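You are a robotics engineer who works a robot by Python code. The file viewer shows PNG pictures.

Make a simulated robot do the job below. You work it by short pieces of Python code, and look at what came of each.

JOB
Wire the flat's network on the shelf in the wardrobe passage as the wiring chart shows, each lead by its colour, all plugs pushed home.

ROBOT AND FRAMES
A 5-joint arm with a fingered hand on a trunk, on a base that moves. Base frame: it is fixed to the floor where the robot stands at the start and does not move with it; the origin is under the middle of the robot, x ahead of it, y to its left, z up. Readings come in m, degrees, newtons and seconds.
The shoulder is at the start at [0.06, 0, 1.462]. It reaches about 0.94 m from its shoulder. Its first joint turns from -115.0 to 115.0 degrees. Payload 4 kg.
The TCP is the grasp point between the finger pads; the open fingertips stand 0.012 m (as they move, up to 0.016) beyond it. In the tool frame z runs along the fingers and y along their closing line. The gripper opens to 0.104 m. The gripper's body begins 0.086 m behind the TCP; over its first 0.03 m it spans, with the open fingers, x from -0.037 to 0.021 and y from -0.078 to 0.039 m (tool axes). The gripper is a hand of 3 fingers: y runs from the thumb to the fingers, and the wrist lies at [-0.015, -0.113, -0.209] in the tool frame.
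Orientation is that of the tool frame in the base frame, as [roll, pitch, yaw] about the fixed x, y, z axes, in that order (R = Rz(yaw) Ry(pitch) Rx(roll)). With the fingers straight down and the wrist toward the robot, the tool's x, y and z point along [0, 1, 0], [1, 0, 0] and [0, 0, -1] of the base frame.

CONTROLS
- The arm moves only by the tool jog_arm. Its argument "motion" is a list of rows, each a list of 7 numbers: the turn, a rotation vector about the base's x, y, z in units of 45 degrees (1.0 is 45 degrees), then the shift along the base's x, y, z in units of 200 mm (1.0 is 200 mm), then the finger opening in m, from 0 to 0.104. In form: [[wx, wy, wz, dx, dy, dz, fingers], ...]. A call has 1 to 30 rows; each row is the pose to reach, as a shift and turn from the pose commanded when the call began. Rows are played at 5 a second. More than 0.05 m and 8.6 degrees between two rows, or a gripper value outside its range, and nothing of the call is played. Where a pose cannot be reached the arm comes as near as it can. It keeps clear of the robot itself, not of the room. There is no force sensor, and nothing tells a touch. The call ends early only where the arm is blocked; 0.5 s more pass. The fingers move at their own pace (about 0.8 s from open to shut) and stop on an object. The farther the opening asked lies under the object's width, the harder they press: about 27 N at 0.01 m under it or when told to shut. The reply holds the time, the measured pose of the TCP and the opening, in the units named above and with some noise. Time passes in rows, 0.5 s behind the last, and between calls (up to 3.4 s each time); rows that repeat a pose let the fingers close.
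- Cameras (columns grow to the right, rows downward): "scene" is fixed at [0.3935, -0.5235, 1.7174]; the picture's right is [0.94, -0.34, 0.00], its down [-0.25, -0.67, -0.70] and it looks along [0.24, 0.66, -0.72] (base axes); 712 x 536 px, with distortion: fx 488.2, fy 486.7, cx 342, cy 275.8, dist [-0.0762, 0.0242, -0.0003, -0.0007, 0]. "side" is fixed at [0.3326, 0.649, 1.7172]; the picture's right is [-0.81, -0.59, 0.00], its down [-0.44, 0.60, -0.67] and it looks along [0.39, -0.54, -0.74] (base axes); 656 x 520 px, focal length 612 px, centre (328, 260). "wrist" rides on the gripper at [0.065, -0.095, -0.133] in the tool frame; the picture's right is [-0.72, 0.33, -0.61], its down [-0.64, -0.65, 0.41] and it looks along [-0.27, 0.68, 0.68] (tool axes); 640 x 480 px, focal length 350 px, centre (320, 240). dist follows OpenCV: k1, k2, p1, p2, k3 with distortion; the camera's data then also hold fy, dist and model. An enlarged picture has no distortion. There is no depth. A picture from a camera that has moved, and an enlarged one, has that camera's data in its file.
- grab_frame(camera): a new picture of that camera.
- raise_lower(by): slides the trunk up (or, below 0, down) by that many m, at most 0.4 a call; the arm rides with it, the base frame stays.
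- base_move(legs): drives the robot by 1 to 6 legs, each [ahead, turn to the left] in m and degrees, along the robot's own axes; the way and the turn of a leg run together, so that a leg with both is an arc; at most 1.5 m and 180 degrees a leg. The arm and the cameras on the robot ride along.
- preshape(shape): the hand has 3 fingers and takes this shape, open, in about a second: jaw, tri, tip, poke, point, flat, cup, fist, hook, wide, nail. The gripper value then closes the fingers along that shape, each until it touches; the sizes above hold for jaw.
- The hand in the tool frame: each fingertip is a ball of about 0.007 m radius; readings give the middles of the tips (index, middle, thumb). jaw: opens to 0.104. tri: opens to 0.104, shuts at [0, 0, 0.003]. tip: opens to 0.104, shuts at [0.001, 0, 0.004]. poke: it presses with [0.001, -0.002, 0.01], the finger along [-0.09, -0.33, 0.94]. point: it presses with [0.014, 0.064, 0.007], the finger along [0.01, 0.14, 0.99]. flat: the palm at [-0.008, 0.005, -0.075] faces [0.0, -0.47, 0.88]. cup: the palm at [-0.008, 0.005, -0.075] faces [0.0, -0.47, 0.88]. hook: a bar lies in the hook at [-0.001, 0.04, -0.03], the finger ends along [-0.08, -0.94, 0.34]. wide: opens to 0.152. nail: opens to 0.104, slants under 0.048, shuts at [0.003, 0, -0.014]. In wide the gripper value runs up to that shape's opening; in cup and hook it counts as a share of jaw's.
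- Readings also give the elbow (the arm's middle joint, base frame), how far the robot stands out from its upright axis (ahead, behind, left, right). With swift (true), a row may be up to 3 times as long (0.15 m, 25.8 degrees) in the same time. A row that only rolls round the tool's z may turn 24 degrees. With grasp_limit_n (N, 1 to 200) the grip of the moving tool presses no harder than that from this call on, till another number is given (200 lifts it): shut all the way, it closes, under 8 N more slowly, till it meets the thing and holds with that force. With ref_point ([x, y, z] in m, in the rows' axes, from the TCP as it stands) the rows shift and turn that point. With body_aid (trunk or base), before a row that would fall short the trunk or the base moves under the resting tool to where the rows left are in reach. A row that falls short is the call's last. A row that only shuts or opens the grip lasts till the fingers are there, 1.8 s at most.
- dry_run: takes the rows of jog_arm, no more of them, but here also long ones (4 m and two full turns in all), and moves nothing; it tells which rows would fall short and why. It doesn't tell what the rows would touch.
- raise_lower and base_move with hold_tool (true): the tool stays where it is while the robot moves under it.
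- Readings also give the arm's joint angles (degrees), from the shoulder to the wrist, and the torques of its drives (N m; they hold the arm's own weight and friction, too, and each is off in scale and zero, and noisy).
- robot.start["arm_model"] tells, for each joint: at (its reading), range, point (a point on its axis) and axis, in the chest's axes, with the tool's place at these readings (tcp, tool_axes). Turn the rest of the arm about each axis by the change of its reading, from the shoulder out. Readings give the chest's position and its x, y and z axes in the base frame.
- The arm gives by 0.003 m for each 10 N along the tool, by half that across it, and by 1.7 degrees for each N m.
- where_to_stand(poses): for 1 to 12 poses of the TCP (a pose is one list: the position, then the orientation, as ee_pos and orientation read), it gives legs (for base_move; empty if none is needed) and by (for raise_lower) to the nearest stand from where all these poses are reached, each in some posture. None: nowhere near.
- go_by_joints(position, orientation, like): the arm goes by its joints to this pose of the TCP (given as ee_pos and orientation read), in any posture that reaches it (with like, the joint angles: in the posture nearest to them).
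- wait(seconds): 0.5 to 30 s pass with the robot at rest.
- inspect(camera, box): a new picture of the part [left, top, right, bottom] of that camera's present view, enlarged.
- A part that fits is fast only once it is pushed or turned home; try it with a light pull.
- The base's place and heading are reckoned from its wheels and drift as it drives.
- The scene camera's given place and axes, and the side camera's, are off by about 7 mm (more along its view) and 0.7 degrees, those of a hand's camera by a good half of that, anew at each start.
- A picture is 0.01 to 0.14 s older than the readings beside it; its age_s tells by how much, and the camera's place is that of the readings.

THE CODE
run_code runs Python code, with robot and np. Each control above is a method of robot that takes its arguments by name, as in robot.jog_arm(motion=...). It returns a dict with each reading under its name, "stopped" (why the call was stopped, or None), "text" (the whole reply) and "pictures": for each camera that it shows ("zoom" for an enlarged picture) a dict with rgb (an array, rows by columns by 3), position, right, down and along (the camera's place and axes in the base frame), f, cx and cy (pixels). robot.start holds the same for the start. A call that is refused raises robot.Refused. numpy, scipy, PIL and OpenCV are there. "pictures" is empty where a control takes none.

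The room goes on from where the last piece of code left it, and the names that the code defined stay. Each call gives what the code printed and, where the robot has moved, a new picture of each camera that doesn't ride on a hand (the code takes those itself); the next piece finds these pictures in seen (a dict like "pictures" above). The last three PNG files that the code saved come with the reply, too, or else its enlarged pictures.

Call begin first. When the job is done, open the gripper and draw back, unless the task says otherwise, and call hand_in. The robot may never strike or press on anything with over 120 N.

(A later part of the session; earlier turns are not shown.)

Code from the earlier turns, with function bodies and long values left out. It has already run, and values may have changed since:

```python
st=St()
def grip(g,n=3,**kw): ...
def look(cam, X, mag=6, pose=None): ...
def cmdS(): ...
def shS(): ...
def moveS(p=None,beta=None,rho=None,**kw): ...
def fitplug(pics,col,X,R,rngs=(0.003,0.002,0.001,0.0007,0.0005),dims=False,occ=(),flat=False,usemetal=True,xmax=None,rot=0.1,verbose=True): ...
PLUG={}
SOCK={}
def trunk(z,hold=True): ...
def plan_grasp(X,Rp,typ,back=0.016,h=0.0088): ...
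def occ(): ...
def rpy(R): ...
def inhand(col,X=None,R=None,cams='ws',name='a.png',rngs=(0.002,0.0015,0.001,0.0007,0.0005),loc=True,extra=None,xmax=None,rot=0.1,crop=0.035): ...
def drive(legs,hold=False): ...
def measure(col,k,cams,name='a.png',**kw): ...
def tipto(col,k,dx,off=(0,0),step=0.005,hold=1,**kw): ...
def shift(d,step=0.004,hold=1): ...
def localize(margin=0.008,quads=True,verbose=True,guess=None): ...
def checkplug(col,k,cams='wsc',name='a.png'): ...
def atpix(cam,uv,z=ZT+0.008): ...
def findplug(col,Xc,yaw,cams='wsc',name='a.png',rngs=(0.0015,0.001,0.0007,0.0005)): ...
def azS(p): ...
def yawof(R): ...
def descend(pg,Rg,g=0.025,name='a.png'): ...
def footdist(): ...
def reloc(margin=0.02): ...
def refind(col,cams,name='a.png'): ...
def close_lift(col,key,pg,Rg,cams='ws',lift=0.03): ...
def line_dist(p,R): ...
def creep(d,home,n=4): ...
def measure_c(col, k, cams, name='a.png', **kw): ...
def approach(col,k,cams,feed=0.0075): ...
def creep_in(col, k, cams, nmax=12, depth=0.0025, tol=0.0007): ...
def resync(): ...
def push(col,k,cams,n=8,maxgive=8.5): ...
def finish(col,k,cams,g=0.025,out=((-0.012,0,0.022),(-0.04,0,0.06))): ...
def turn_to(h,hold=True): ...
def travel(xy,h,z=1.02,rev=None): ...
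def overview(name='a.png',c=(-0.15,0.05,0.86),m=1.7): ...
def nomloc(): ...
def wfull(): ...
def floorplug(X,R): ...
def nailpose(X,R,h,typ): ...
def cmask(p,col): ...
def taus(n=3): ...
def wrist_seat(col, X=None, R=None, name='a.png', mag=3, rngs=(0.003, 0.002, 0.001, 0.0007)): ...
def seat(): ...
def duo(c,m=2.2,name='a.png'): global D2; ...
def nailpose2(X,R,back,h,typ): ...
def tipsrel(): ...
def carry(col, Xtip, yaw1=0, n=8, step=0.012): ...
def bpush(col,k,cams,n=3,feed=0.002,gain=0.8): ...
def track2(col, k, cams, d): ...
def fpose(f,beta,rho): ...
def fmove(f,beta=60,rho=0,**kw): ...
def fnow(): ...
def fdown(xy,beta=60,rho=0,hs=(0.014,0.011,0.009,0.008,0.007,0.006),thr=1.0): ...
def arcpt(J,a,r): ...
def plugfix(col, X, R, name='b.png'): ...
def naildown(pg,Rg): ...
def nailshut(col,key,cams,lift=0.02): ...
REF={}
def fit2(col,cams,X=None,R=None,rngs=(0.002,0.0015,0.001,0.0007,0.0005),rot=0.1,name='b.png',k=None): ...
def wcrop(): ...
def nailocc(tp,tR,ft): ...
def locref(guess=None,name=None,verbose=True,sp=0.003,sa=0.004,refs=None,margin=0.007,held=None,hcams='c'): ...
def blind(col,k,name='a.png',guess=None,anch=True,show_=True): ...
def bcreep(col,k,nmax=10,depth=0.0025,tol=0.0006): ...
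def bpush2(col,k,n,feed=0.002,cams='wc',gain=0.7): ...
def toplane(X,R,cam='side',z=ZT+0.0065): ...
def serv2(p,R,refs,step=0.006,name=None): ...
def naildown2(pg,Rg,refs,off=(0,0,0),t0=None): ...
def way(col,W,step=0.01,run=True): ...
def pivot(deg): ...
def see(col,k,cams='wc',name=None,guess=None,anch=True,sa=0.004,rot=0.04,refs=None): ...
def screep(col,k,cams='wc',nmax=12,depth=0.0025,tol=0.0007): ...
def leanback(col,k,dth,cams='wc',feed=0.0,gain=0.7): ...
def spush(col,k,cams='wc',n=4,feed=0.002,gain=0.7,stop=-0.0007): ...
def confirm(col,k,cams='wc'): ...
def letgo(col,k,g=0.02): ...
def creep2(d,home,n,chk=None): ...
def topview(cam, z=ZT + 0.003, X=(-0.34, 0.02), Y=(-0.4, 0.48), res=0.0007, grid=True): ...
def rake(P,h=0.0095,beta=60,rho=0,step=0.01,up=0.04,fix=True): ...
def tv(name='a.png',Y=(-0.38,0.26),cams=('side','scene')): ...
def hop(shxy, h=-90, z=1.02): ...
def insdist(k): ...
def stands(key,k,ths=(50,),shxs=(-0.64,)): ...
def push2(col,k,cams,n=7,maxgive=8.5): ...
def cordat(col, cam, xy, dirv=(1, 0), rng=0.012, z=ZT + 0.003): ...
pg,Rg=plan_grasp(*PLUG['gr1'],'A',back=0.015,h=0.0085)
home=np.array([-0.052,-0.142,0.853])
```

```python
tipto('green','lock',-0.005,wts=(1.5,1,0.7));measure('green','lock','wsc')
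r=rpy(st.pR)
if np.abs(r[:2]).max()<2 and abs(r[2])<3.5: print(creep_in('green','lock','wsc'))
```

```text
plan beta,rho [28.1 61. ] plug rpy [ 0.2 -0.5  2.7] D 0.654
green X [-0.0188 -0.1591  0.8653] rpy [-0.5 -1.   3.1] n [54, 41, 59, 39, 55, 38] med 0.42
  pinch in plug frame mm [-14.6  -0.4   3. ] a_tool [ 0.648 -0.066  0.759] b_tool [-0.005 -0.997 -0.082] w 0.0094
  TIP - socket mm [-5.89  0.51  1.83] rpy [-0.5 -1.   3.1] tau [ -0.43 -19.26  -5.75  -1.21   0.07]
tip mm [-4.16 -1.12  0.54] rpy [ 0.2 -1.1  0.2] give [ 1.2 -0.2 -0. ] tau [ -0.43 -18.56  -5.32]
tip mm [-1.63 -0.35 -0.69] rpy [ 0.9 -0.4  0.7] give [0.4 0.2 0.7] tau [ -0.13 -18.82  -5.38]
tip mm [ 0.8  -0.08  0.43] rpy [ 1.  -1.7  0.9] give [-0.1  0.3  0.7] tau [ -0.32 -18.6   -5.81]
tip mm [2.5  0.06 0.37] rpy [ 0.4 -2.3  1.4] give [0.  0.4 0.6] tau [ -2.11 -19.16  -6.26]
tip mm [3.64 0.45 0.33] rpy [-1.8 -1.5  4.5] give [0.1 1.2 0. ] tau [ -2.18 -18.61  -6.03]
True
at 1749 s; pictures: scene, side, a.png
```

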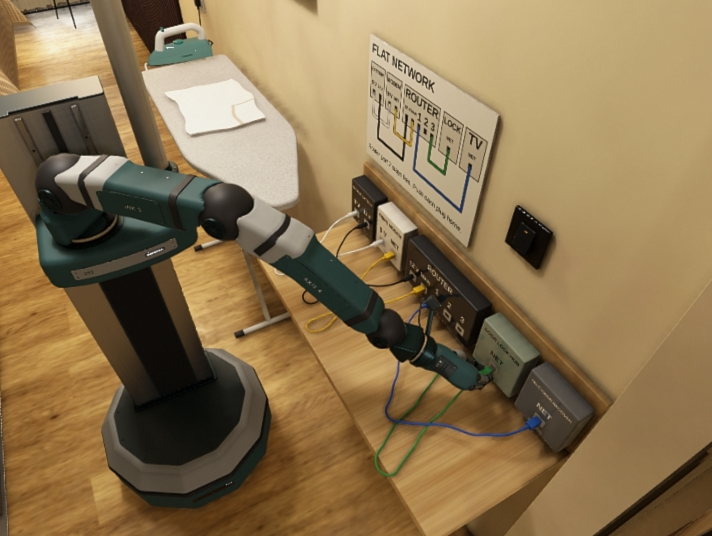

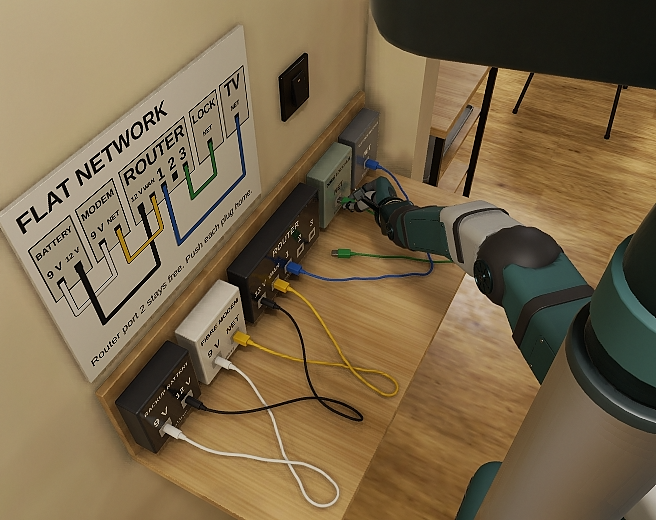

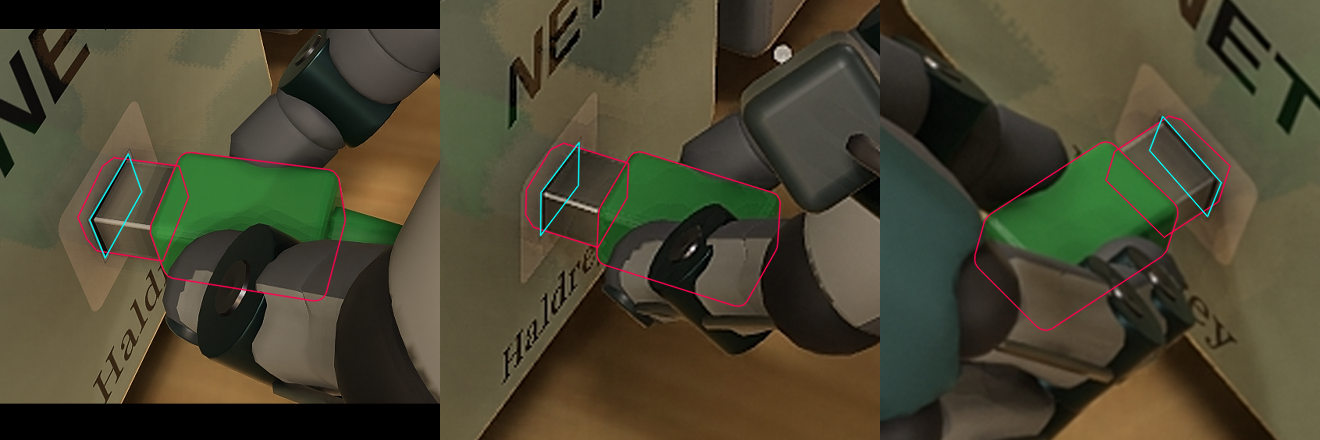

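```python
push2('green','lock','wsc',n=6)
```

```text
wsc shoulder mm [-8.63 -0.37  0.29] rpy [-1.8 -0.4  4.2] give [ 2.2  1.6 -0.3] tau [ -3.1  -19.82  -5.85  -1.27]
wsc shoulder mm [-6.2  -0.29  0.26] rpy [-1.4 -0.4  3.9] give [ 2.6  2.  -0.2] tau [ -4.61 -19.19  -6.06  -1.49]
wsc shoulder mm [-4.52  0.06  0.36] rpy [-1.  -0.6  2.3] give [4.  1.9 0.1] tau [ -6.52 -19.34  -7.38  -1.7 ]
localize failed 1
localize failed 2
sc shoulder mm [-0.12  0.52  0.43] rpy [-0.2 -0.4  1.1] give [5.5 2.1 0.2] tau [ -7.19 -20.23  -6.65  -1.54]
at 1753 s; pictures: scene, side, a.png
```

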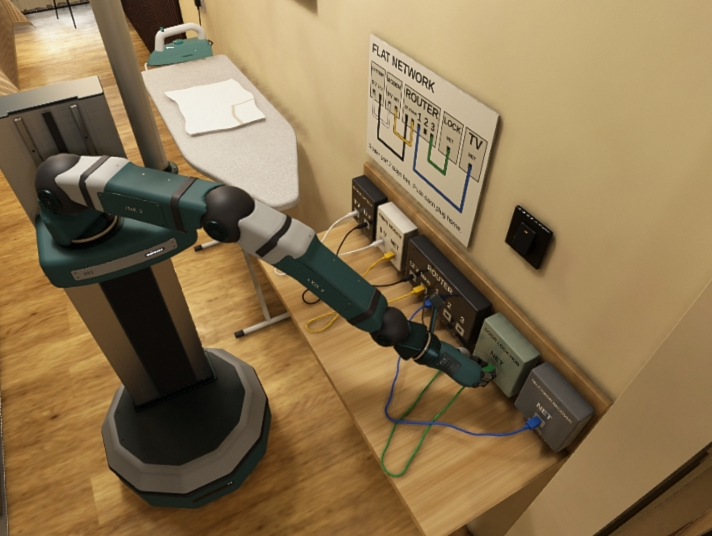

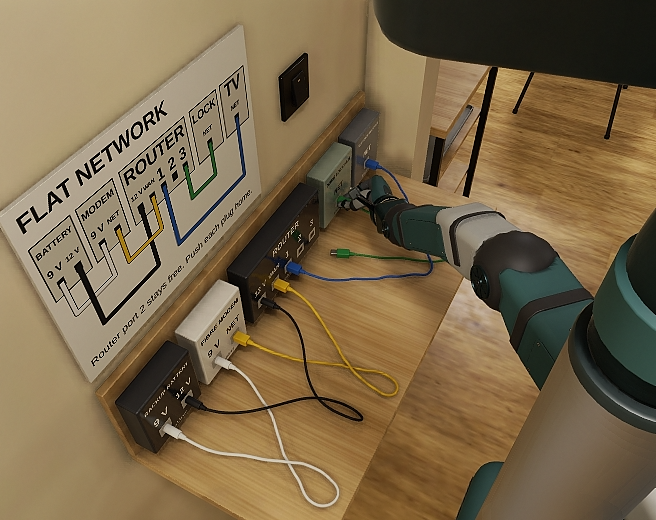

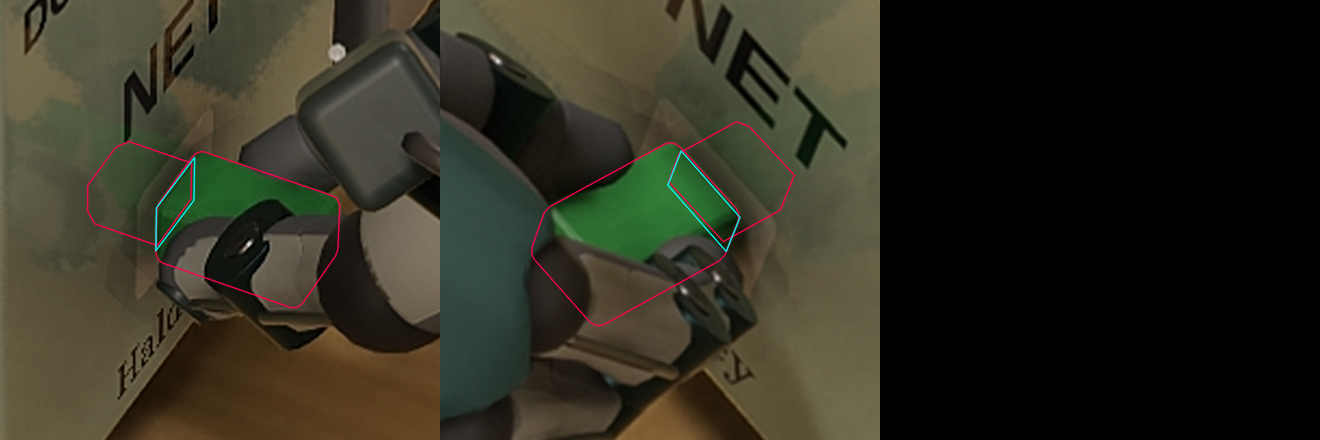

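```python
def seat(col,k,cams='sc'):
    c=SOCK[k]-[0.008,0,0];pics=[look({'s':'side','c':'scene'}[x],c) for x in cams]
    X,R,_=fitplug(pics,col,SOCK[k]-[0.0003,0,0],np.eye(3),occ=occ(),rngs=(0.0015,0.001,0.0007,0.0005),usemetal=False,verbose=False,rot=0.04)
    print('  shoulder',((X-SOCK[k])*1000).round(2),rpy(R),'tau',st.tau[[0,1,3,5]]);return X
def finish2(col,k,g=0.024,out=((-0.011,0,0.023),(-0.04,0.01,0.06)),cams='sc'):
    shift([0.0025,0,0],step=0.002,hold=2);seat(col,k,cams);tot=0
    for i in range(7):
        shift([-0.002,0,0],step=0.002);tot+=0.002
        if st.tau[0]>1.6:break
    print('pulled back',tot);seat(col,k,cams)
    shift([tot-0.002,0,0],step=0.002,hold=2);seat(col,k,cams)
    shift([-(tot-0.002)*0.55,0,0],step=0.002);seat(col,k,cams)
    grip(g,4);shift(out[0],step=0.006);shift(out[1],step=0.015);resync()
    try:reloc(0.012);checkplug(col,k,'wsc')
    except Exception as e:print('ERR',e);checkplug(col,k,'sc')
finish2('green','lock')
```

```text
shoulder [-0.06  0.54  0.49] [-0.4 -0.2  0.7] tau [ -8.76 -20.85  -7.89  -2.11]
pulled back 0.01
  shoulder [-0.47  0.93  0.62] [ 4.7 -3.  -0. ] tau [  3.03 -16.94  -4.2   -0.19]
  shoulder [-0.28  0.17  0.32] [-1.2 -1.2  1.7] tau [ -6.5  -19.28  -6.    -1.49]
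  shoulder [-0.24  0.38  0.32] [-1.5 -1.1  0.4] tau [ -1.41 -17.86  -4.67  -0.51]
coarse 5 0 shift mm [-0.3 -0.5 -0.7] yaw 0.05
loc n=6 med=0.01px tcp [-0.0689 -0.1476  0.9512] true-cmd mm [ 0.02 -0.07  0.02] deg [0.04 0.02 0.01]
anchored: base [ -0.6333   0.4709 -90.5642] sh [-0.6339  0.4109  1.1836]
green X [-0.0003 -0.1585  0.8639] rpy [-1.1 -1.3 -0.4] n [90, 109, 114] med 0.18
lock shoulder - socket mm [-0.31  0.37  0.28]
at 1765 s; pictures: scene, side, a.png
```

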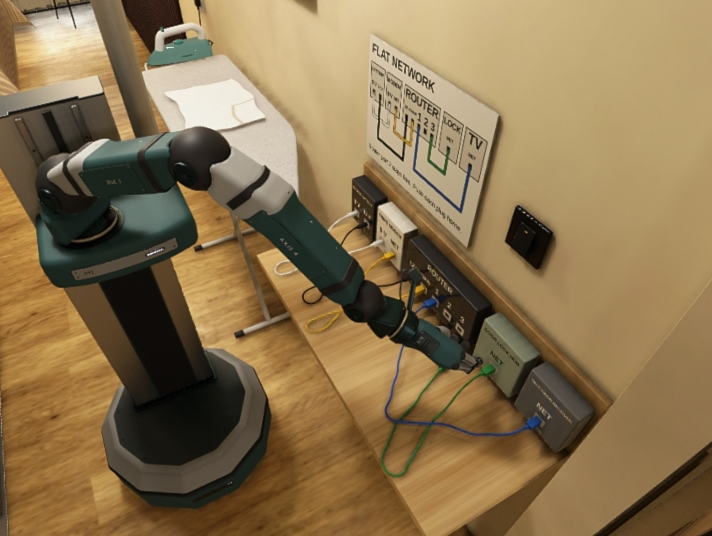

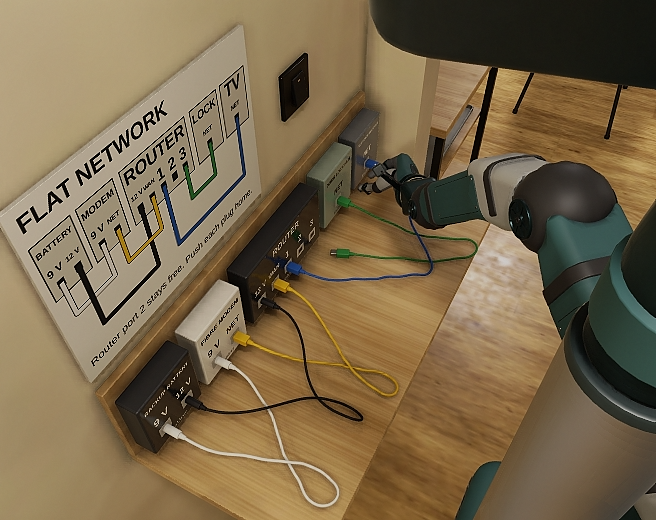

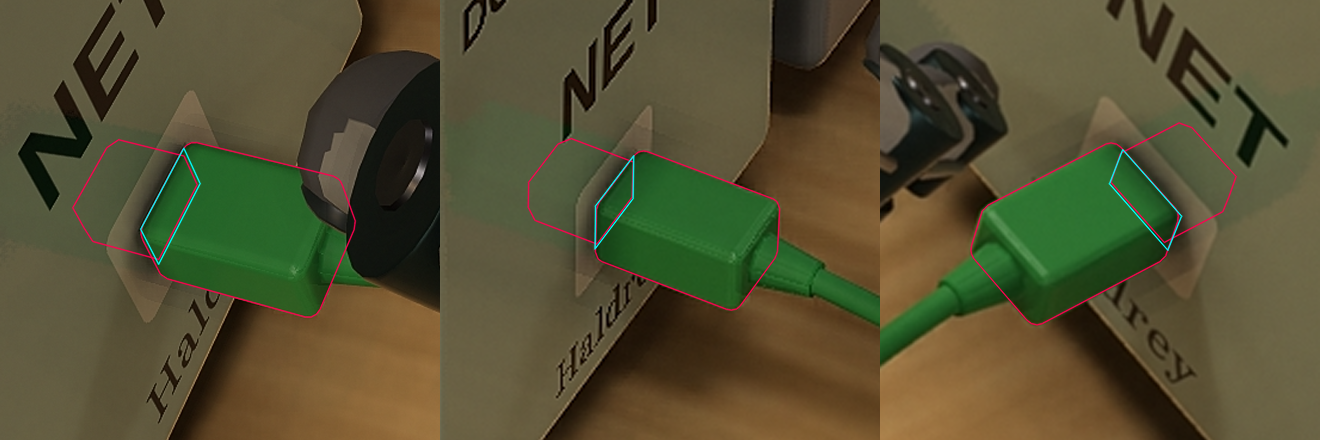

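```python
REF['lock']=('green',np.array([-0.0003,-0.1585,0.8639]),np.eye(3))
shift([-0.06,0.05,0.05],step=0.02)
moveS([-0.22,0.16,1.02],55,10);reloc()
tv('b.png',cams=('scene',))
c=atpix('side',(342,253));print(c)
PLUG['gr2']=findplug('green',c,22,cams='sc',name='a.png')
stands('gr2','r3',(50,52),(-0.62,-0.635))
```

```text
coarse 12 0 shift mm [ 0.9  4.7 -1.5] yaw -0.23
loc n=14 med=0.02px tcp [-0.2197  0.1632  1.02  ] true-cmd mm [-0.57 -1.54  1.46] deg [0.35 0.14 0.24]
anchored: base [ -0.633    0.4741 -90.5494] sh [-0.6336  0.4141  1.1836]
[-0.053  -0.075   0.8073]
  coarse score 0.99 [-0.5 -1.5  0.7]
green X [-0.0413 -0.0719  0.8057] rpy [-0.  -0.1 22.7] n [110, 43, 112, 13] med 0.31
50 -0.62 pick [-0.62   0.106] -21.8 0.391 ins [-0.62   0.495] -44.5 0.609
50 -0.635 pick [-0.635  0.112] -21.8 0.407 ins [-0.635  0.509] -44.5 0.63
52 -0.62 pick [-0.62   0.097] -21.0 0.385 ins [-0.62   0.479] -43.7 0.595
52 -0.635 pick [-0.635  0.103] -21.0 0.401 ins [-0.635  0.493] -43.7 0.616
at 1770 s; pictures: scene, side, b.png, a.png
```

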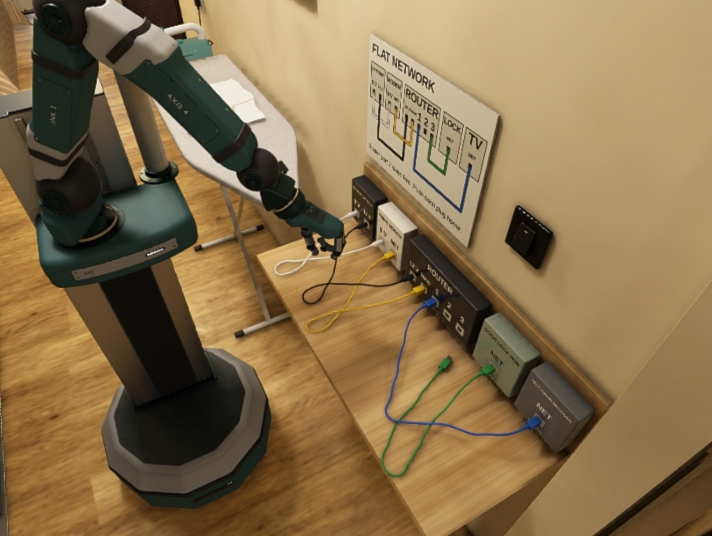

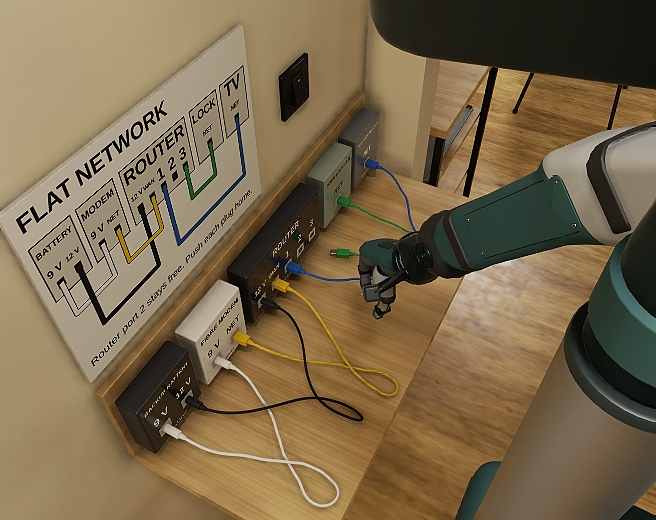

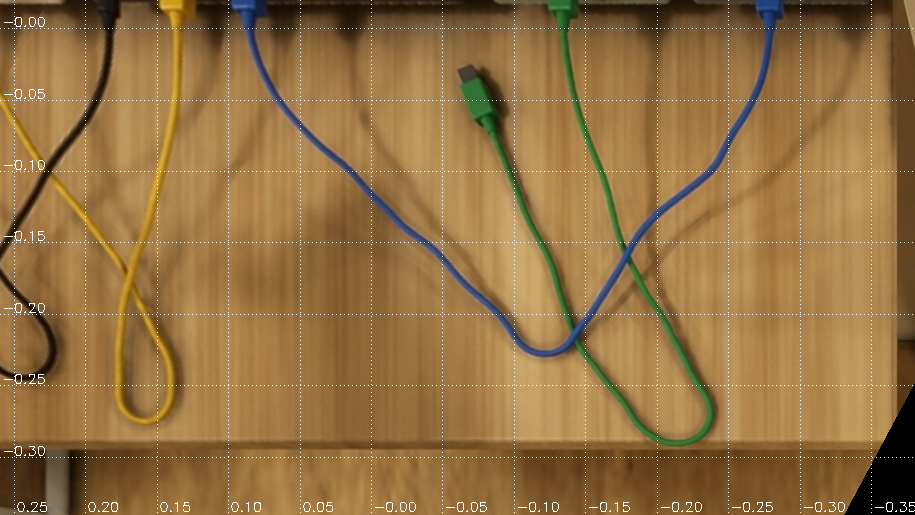

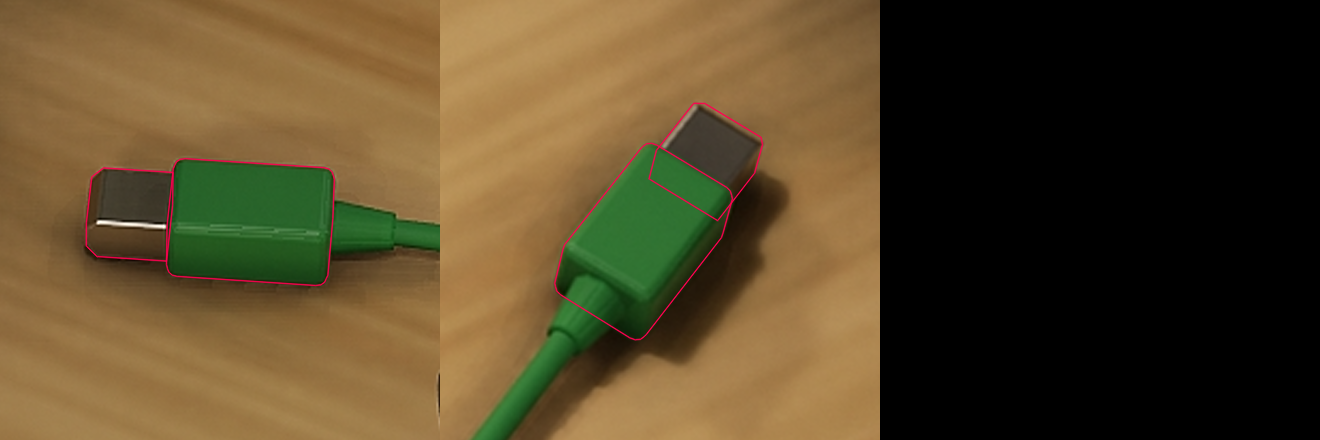

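```python
moveS([-0.19,0.2,1.04],45,20)
drive([[shS()[1]-0.106,0]],False);resync()
moveS([-0.15,-0.08,0.97],40,30);reloc()
trunk(1.16,False);resync();reloc()
pg,Rg=plan_grasp(*PLUG['gr2'],'A',back=0.015,h=0.0085)
descend(pg,Rg,g=0.024)
```

```text
base [ -0.6367   0.1604 -90.4043] sh [-0.6371  0.1004  1.1821]
coarse 5 0 shift mm [ 3.2 -4.  -0.5] yaw 0.52
loc n=8 med=0.01px tcp [-0.1463 -0.0831  0.9701] true-cmd mm [0.59 0.87 0.59] deg [-0.21  0.33 -0.26]
anchored: base [ -0.6373   0.1533 -90.1349] sh [-0.6374  0.0933  1.1815]
coarse 7 0 shift mm [-1.   0.1 -1.5] yaw -0.1
loc n=10 med=0.02px tcp [-0.1469 -0.0826  0.9475] true-cmd mm [0.14 0.   0.04] deg [-0.01  0.05 -0.02]
anchored: base [ -0.6374   0.1561 -90.2625] sh [-0.6377  0.0961  1.1612]
theta 54.0 joints [-10.48 -18.11  96.03 -49.93  66.38   0.47]
servo err mm [ 1.75  0.11 -1.69] deg [-0.06  0.03 -0.07]
servo err mm [-2.05 -1.11  1.05] deg [-0.15  0.24 -0.16]
at 1783 s; pictures: scene, side, a.png
```

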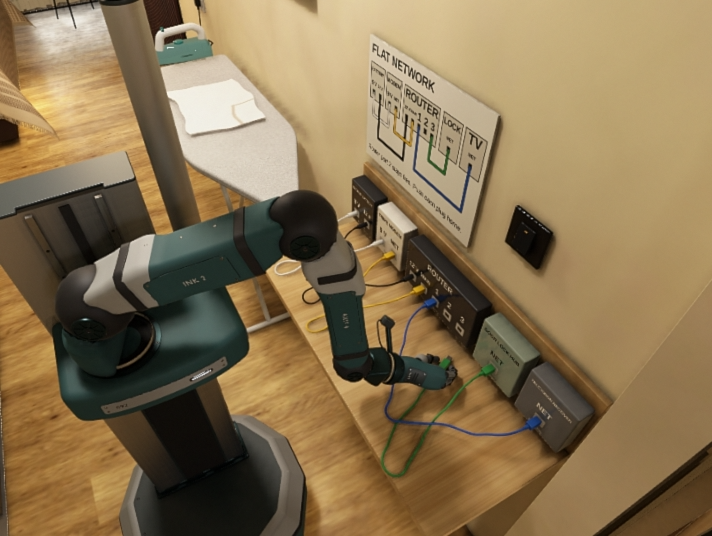

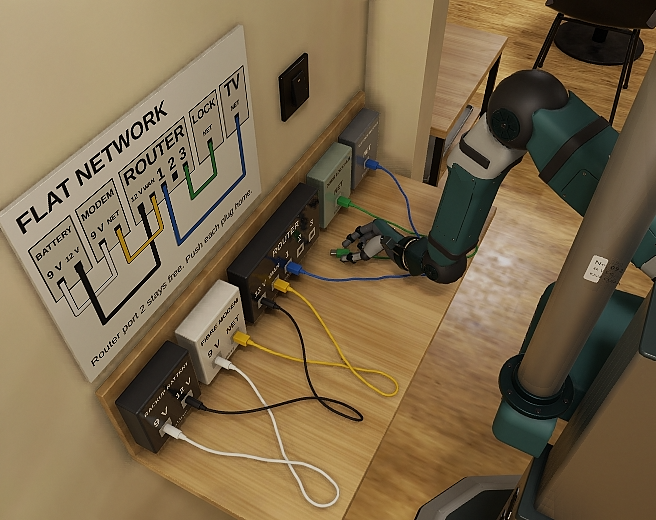

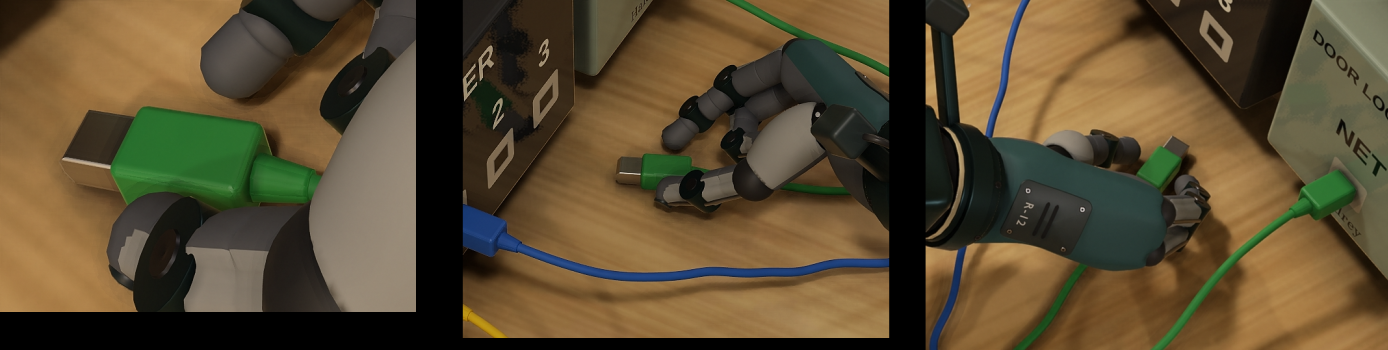

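```python
close_lift('green','gr2',pg,Rg,cams='wsc',lift=0.04)
d=insdist('r3')
```

```text
servo err mm [-0.27 -0.63  1.11] deg [-0.09  0.24 -0.08]
servo err mm [-0.24  0.47  0.93] deg [-0.06  0.11 -0.02]
5 0.0123 [[0.0012, 0.0125, 0.0037], [-0.0088, -0.0029, -0.0508], [0.0011, -0.0144, 0.0028]]
20 0.0103 [[0.0009, 0.011, 0.0035], [-0.0081, -0.0026, -0.0585], [0.0006, -0.0135, 0.0027]]
200 0.008 [[0.0009, 0.011, 0.0035], [-0.008, -0.0016, -0.0587], [0.0009, -0.0137, 0.0038]]
green X [-0.0413 -0.0701  0.805 ] rpy [ 1.9  1.2 22.9] n [51, 39, 47, 45, 22, 29] med 0.63
  pinch in plug frame mm [-15.4  -0.4   3.1] a_tool [ 0.572 -0.002  0.821] b_tool [ 0.026 -0.999 -0.02 ] w 0.008
green X [-0.042  -0.0705  0.8442] rpy [-0.3  1.2 24.6] n [57, 47, 61, 50, 36, 30] med 0.57
  pinch in plug frame mm [-14.9  -0.8   3. ] a_tool [ 0.571 -0.034  0.82 ] b_tool [-0.023 -0.999 -0.025] w 0.0093
drive -0.4 base then [-0.6365  0.5548] reach 0.603 J1 45.9
at 1789 s; pictures: scene, side, a.png
```

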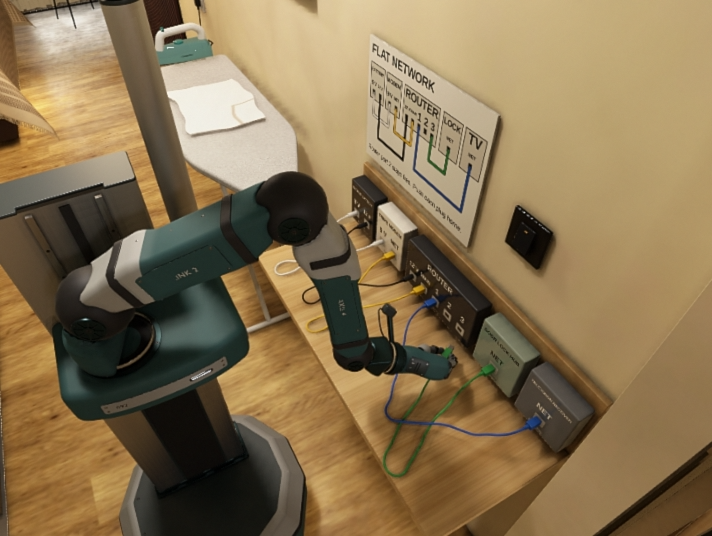

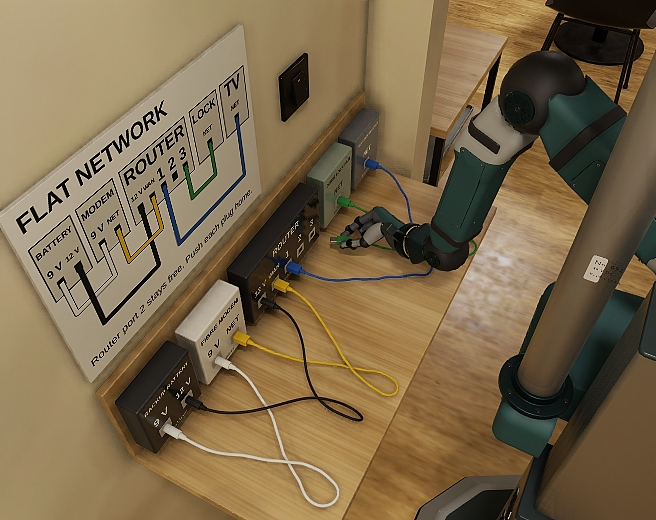

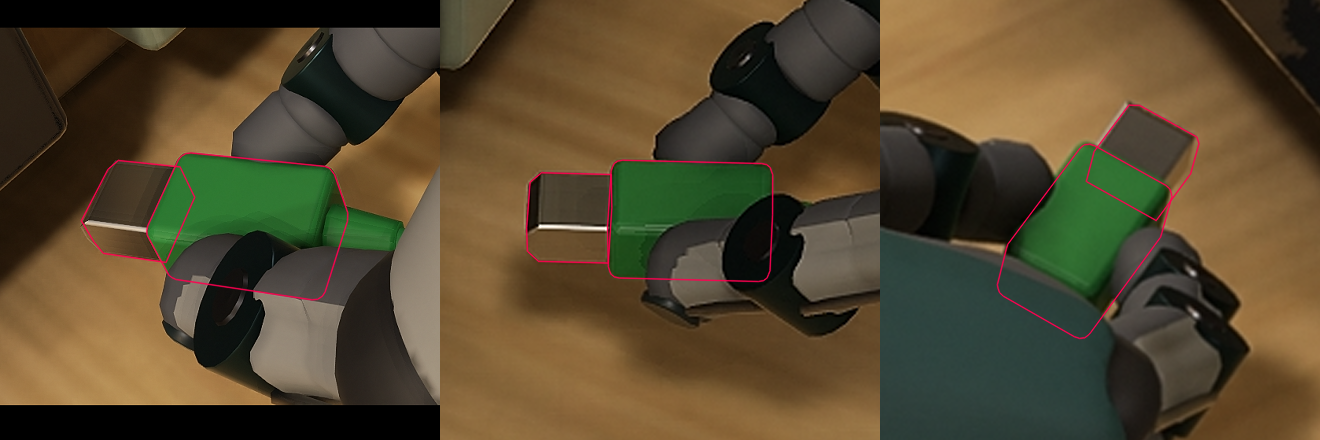

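```python
home=np.array([-0.055,-0.085,0.86])
creep2(-0.405,home,9);resync()
moveS([-0.052,-0.045,0.866],step=0.01,hold=1)
localize(0.014);inhand('green',cams='wc',loc=False);st.tso=st.tp-st.Rso@st.cmd_p;st.dR=st.tR@cmdS()[1].T
d=insdist('r3')
```

```text
base [ -0.6374   0.1988 -90.3906] sh [-0.6378  0.1388  1.1633]
base [ -0.6368   0.2441 -90.3878] sh [-0.6372  0.1841  1.163 ]
base [ -0.6368   0.2886 -90.3057] sh [-0.6372  0.2286  1.1631]
base [ -0.6367   0.3343 -90.351 ] sh [-0.6371  0.2743  1.1623]
base [ -0.6358   0.379  -90.3398] sh [-0.6362  0.319   1.163 ]
base [ -0.6354   0.4244 -90.3744] sh [-0.6358  0.3644  1.1639]
base [ -0.6366   0.4695 -90.3929] sh [-0.637   0.4095  1.1622]
base [ -0.6356   0.5147 -90.4103] sh [-0.636   0.4547  1.163 ]
base [ -0.6349   0.5596 -90.3994] sh [-0.6353  0.4996  1.163 ]
loc n=8 med=0.03px tcp [-0.0522 -0.0504  0.8608] true-cmd mm [-0.24 -5.38 -5.17] deg [-0.06  0.    0.01]
green X [-0.0348 -0.0501  0.857 ] rpy [ 2.5 -2.1 -1.8] n [57, 33, 55, 24] med 0.42
  pinch in plug frame mm [-15.   -0.7   2.7] a_tool [ 0.618 -0.028  0.786] b_tool [ 0.01  -0.999 -0.044] w 0.0098
drive -0.028 base then [-0.6341  0.5892] reach 0.628 J1 44.2
at 1815 s; pictures: scene, side, a.png
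```

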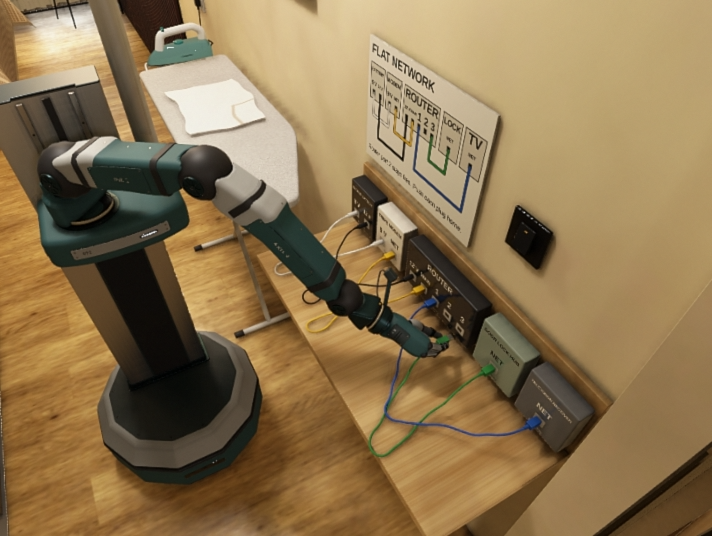

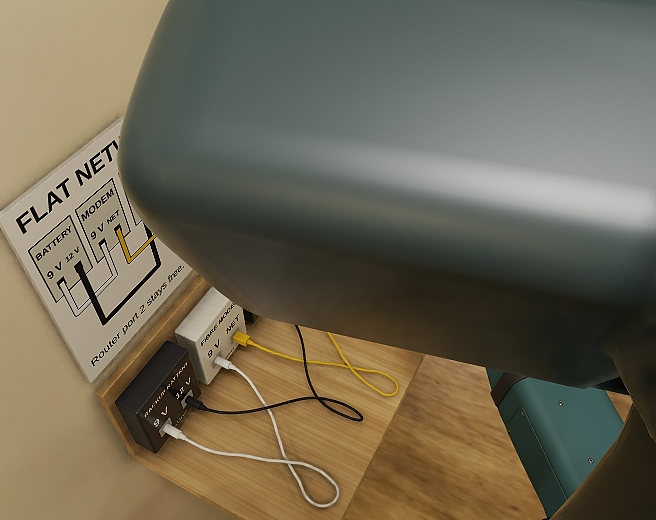

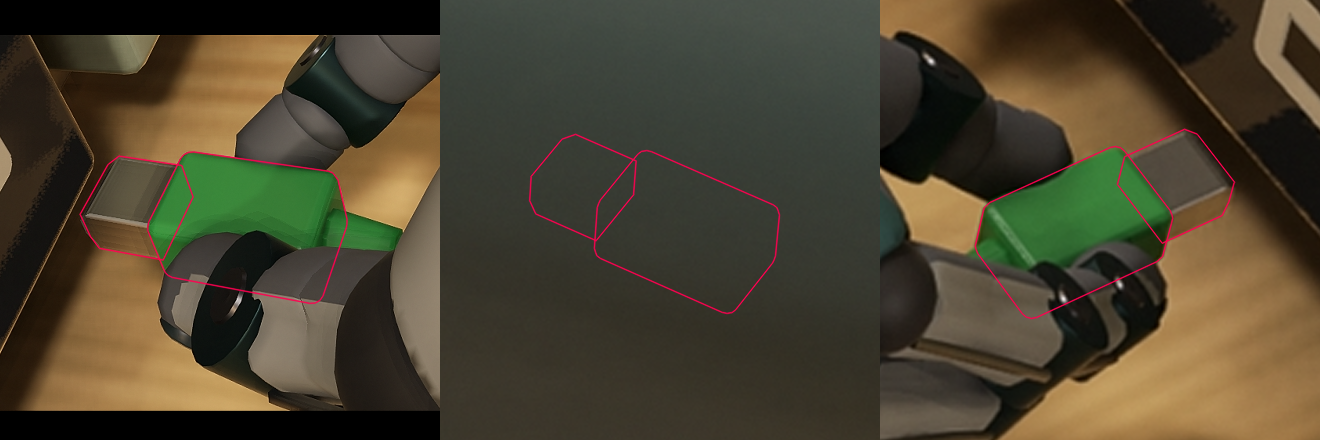

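```python
creep2(-0.028,np.array([-0.052,-0.072,0.868]),1);resync()
localize(0.012);inhand('green',cams='wc',loc=False,name=None);st.tso=st.tp-st.Rso@st.cmd_p;st.dR=st.tR@cmdS()[1].T
tipto('green','r3',-0.012,wts=(1.5,1,0.7));measure('green','r3','wc');insdist('r3')
```

```text
base [ -0.6345   0.5905 -90.4283] sh [-0.6349  0.5305  1.1615]
loc n=8 med=0.03px tcp [-0.0517 -0.0439  0.8661] true-cmd mm [ 0.8  -0.54 -2.26] deg [-0.1   0.23  0.11]
green X [-0.0342 -0.0439  0.8623] rpy [ 2.2 -1.7 -3. ] n [58, 43, 52, 37] med 0.36
  pinch in plug frame mm [-14.9  -0.8   2.6] a_tool [ 0.613 -0.025  0.79 ] b_tool [ 0.009 -0.999 -0.039] w 0.0098
plan beta,rho [28.  63.6] plug rpy [-0.1  0.2 -1. ] D 0.642
green X [-0.0237 -0.0451  0.865 ] rpy [-0.4 -0.6 -0.6] n [59, 38, 52, 41] med 0.34
  pinch in plug frame mm [-15.   -0.8   2.4] a_tool [ 0.62  -0.033  0.784] b_tool [-0.003 -0.999 -0.04 ] w 0.0096
  TIP - socket mm [-10.82   0.49   1.02] rpy [-0.4 -0.6 -0.6] tau [ -0.38 -18.13  -5.01  -1.21   0.06]
drive 0.001 base then [-0.6315  0.5878] reach 0.626 J1 44.2
at 1819 s; pictures: scene, side, a.png
```

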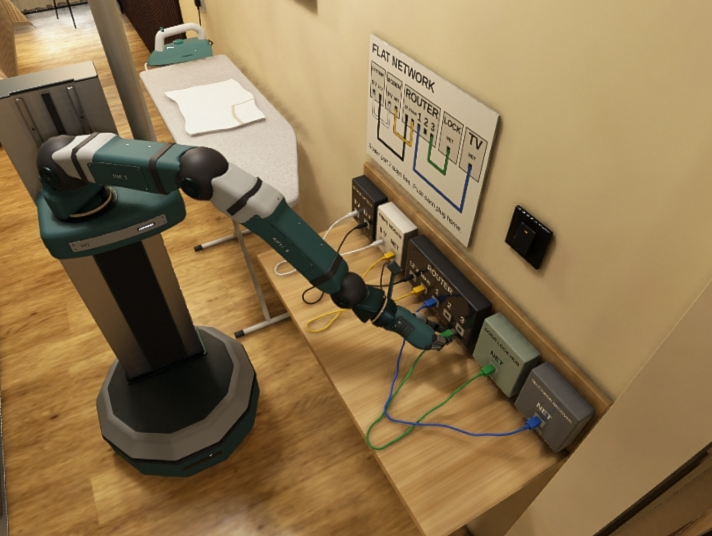

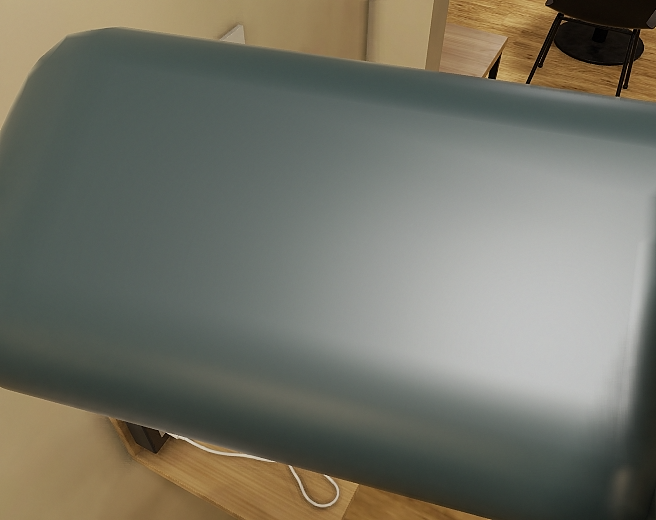

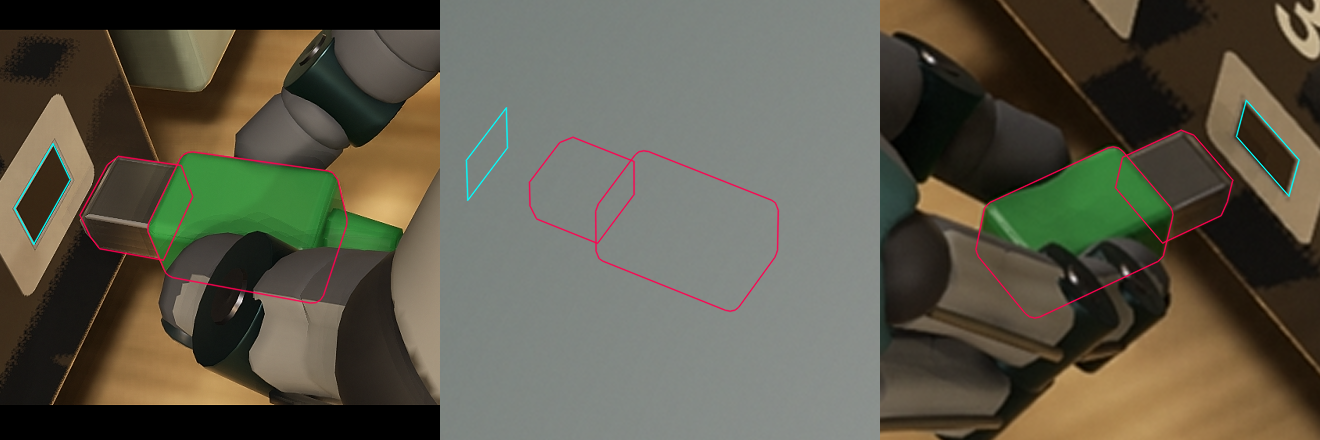

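```python
tipto('green','r3',-0.005,wts=(1.5,1,0.7));measure('green','r3','wc')
r=rpy(st.pR)
if np.abs(r[:2]).max()<2 and abs(r[2])<3.5: print(creep_in('green','r3','wc'))
```

```text
plan beta,rho [28.8 63.4] plug rpy [-0.   0.  -0.2] D 0.648
green X [-0.0186 -0.0452  0.863 ] rpy [-1.2  0.4  0.9] n [62, 45, 54, 46] med 0.54
  pinch in plug frame mm [-15.1  -0.7   2.3] a_tool [ 0.618 -0.052  0.785] b_tool [-0.032 -0.999 -0.042] w 0.0098
  TIP - socket mm [-5.68  0.73 -1.16] rpy [-1.2  0.4  0.9] tau [ -0.96 -18.88  -5.14  -1.2    0.  ]
tip mm [-3.95 -0.08  0.58] rpy [-1.  -0.1  0.9] give [ 0.3  0.3 -0.6] tau [ -0.3  -19.15  -5.92]
tip mm [-1.4  -0.58  0.95] rpy [ 0.6 -0.4 -0. ] give [-0.   0.4 -1. ] tau [ -0.07 -18.17  -5.76]
tip mm [-1.27 -0.47 -0.48] rpy [ 0.2 -0.4 -0. ] give [-0.1  0.7 -0.2] tau [ -0.51 -18.81  -5.47]
tip mm [ 0.65  0.08 -0.08] rpy [ 0.6 -0.9  0.4] give [ 0.   0.6 -0.1] tau [ -0.57 -18.93  -5.44]
tip mm [2.37 0.17 0.35] rpy [ 1.7 -1.6  0.8] give [-0.1  0.9 -0.7] tau [ -0.98 -19.51  -5.6 ]
tip mm [3.68 0.54 0.3 ] rpy [ 0.9 -0.6  2.7] give [ 0.3  0.4 -0.8] tau [ -1.56 -18.89  -5.57]
True
at 1825 s; pictures: scene, side, a.png
```

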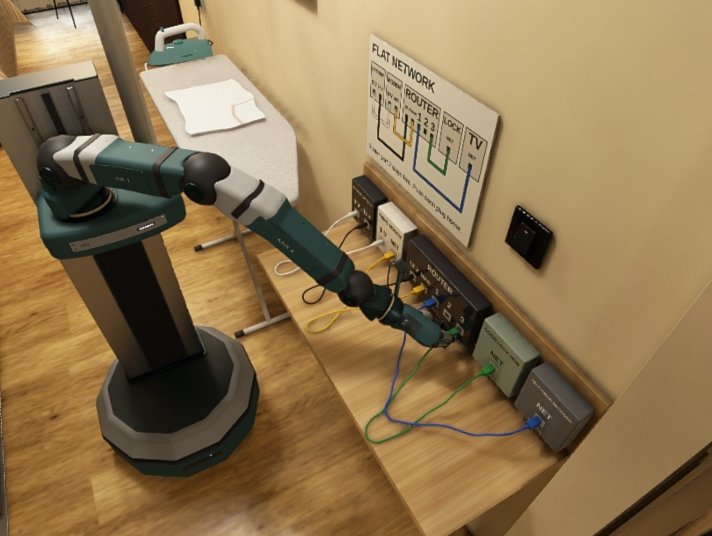

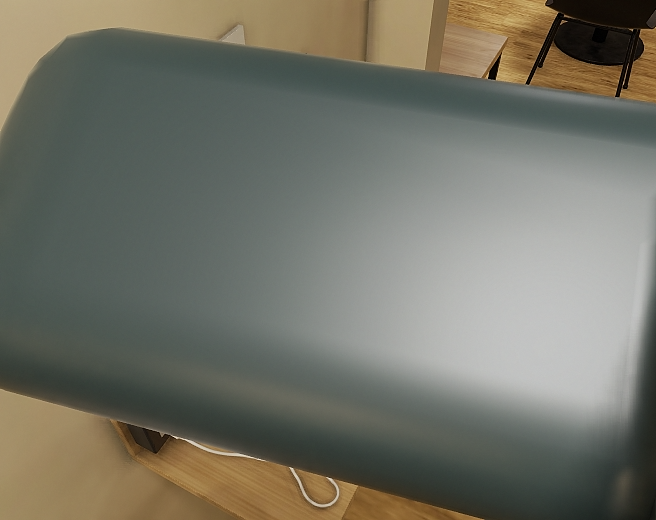

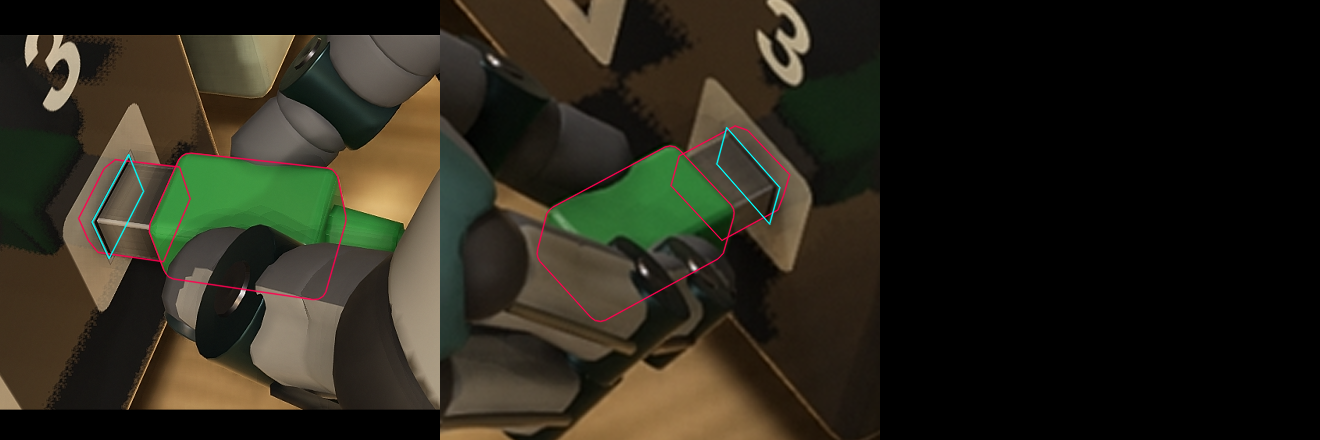

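```python
push2('green','r3','wc',n=6)
```

```text
wc shoulder mm [-8.79 -0.09  0.46] rpy [2.3 1.  1.7] give [ 2.2  0.8 -1.5] tau [ -3.57 -19.57  -6.62  -1.47]
wc shoulder mm [-6.24  0.01  0.4 ] rpy [2.1 0.  1.6] give [ 2.5  0.9 -1.4] tau [ -5.89 -20.12  -6.64  -1.63]
wc shoulder mm [-5.09 -0.07  0.37] rpy [2.1 0.  2. ] give [ 4.   1.3 -1.5] tau [ -7.2  -19.84  -6.78  -1.67]
wc shoulder mm [-2.01 -0.07  0.23] rpy [ 1.1 -0.4  2. ] give [ 3.8  1.9 -1.2] tau [ -6.9  -19.79  -7.05  -1.7 ]
wc shoulder mm [-0.37  0.04  0.29] rpy [ 1.5 -0.   1.6] give [ 5.1  2.1 -1.4] tau [ -7.91 -20.23  -7.4   -1.89]
at 1829 s; pictures: scene, side, a.png
```

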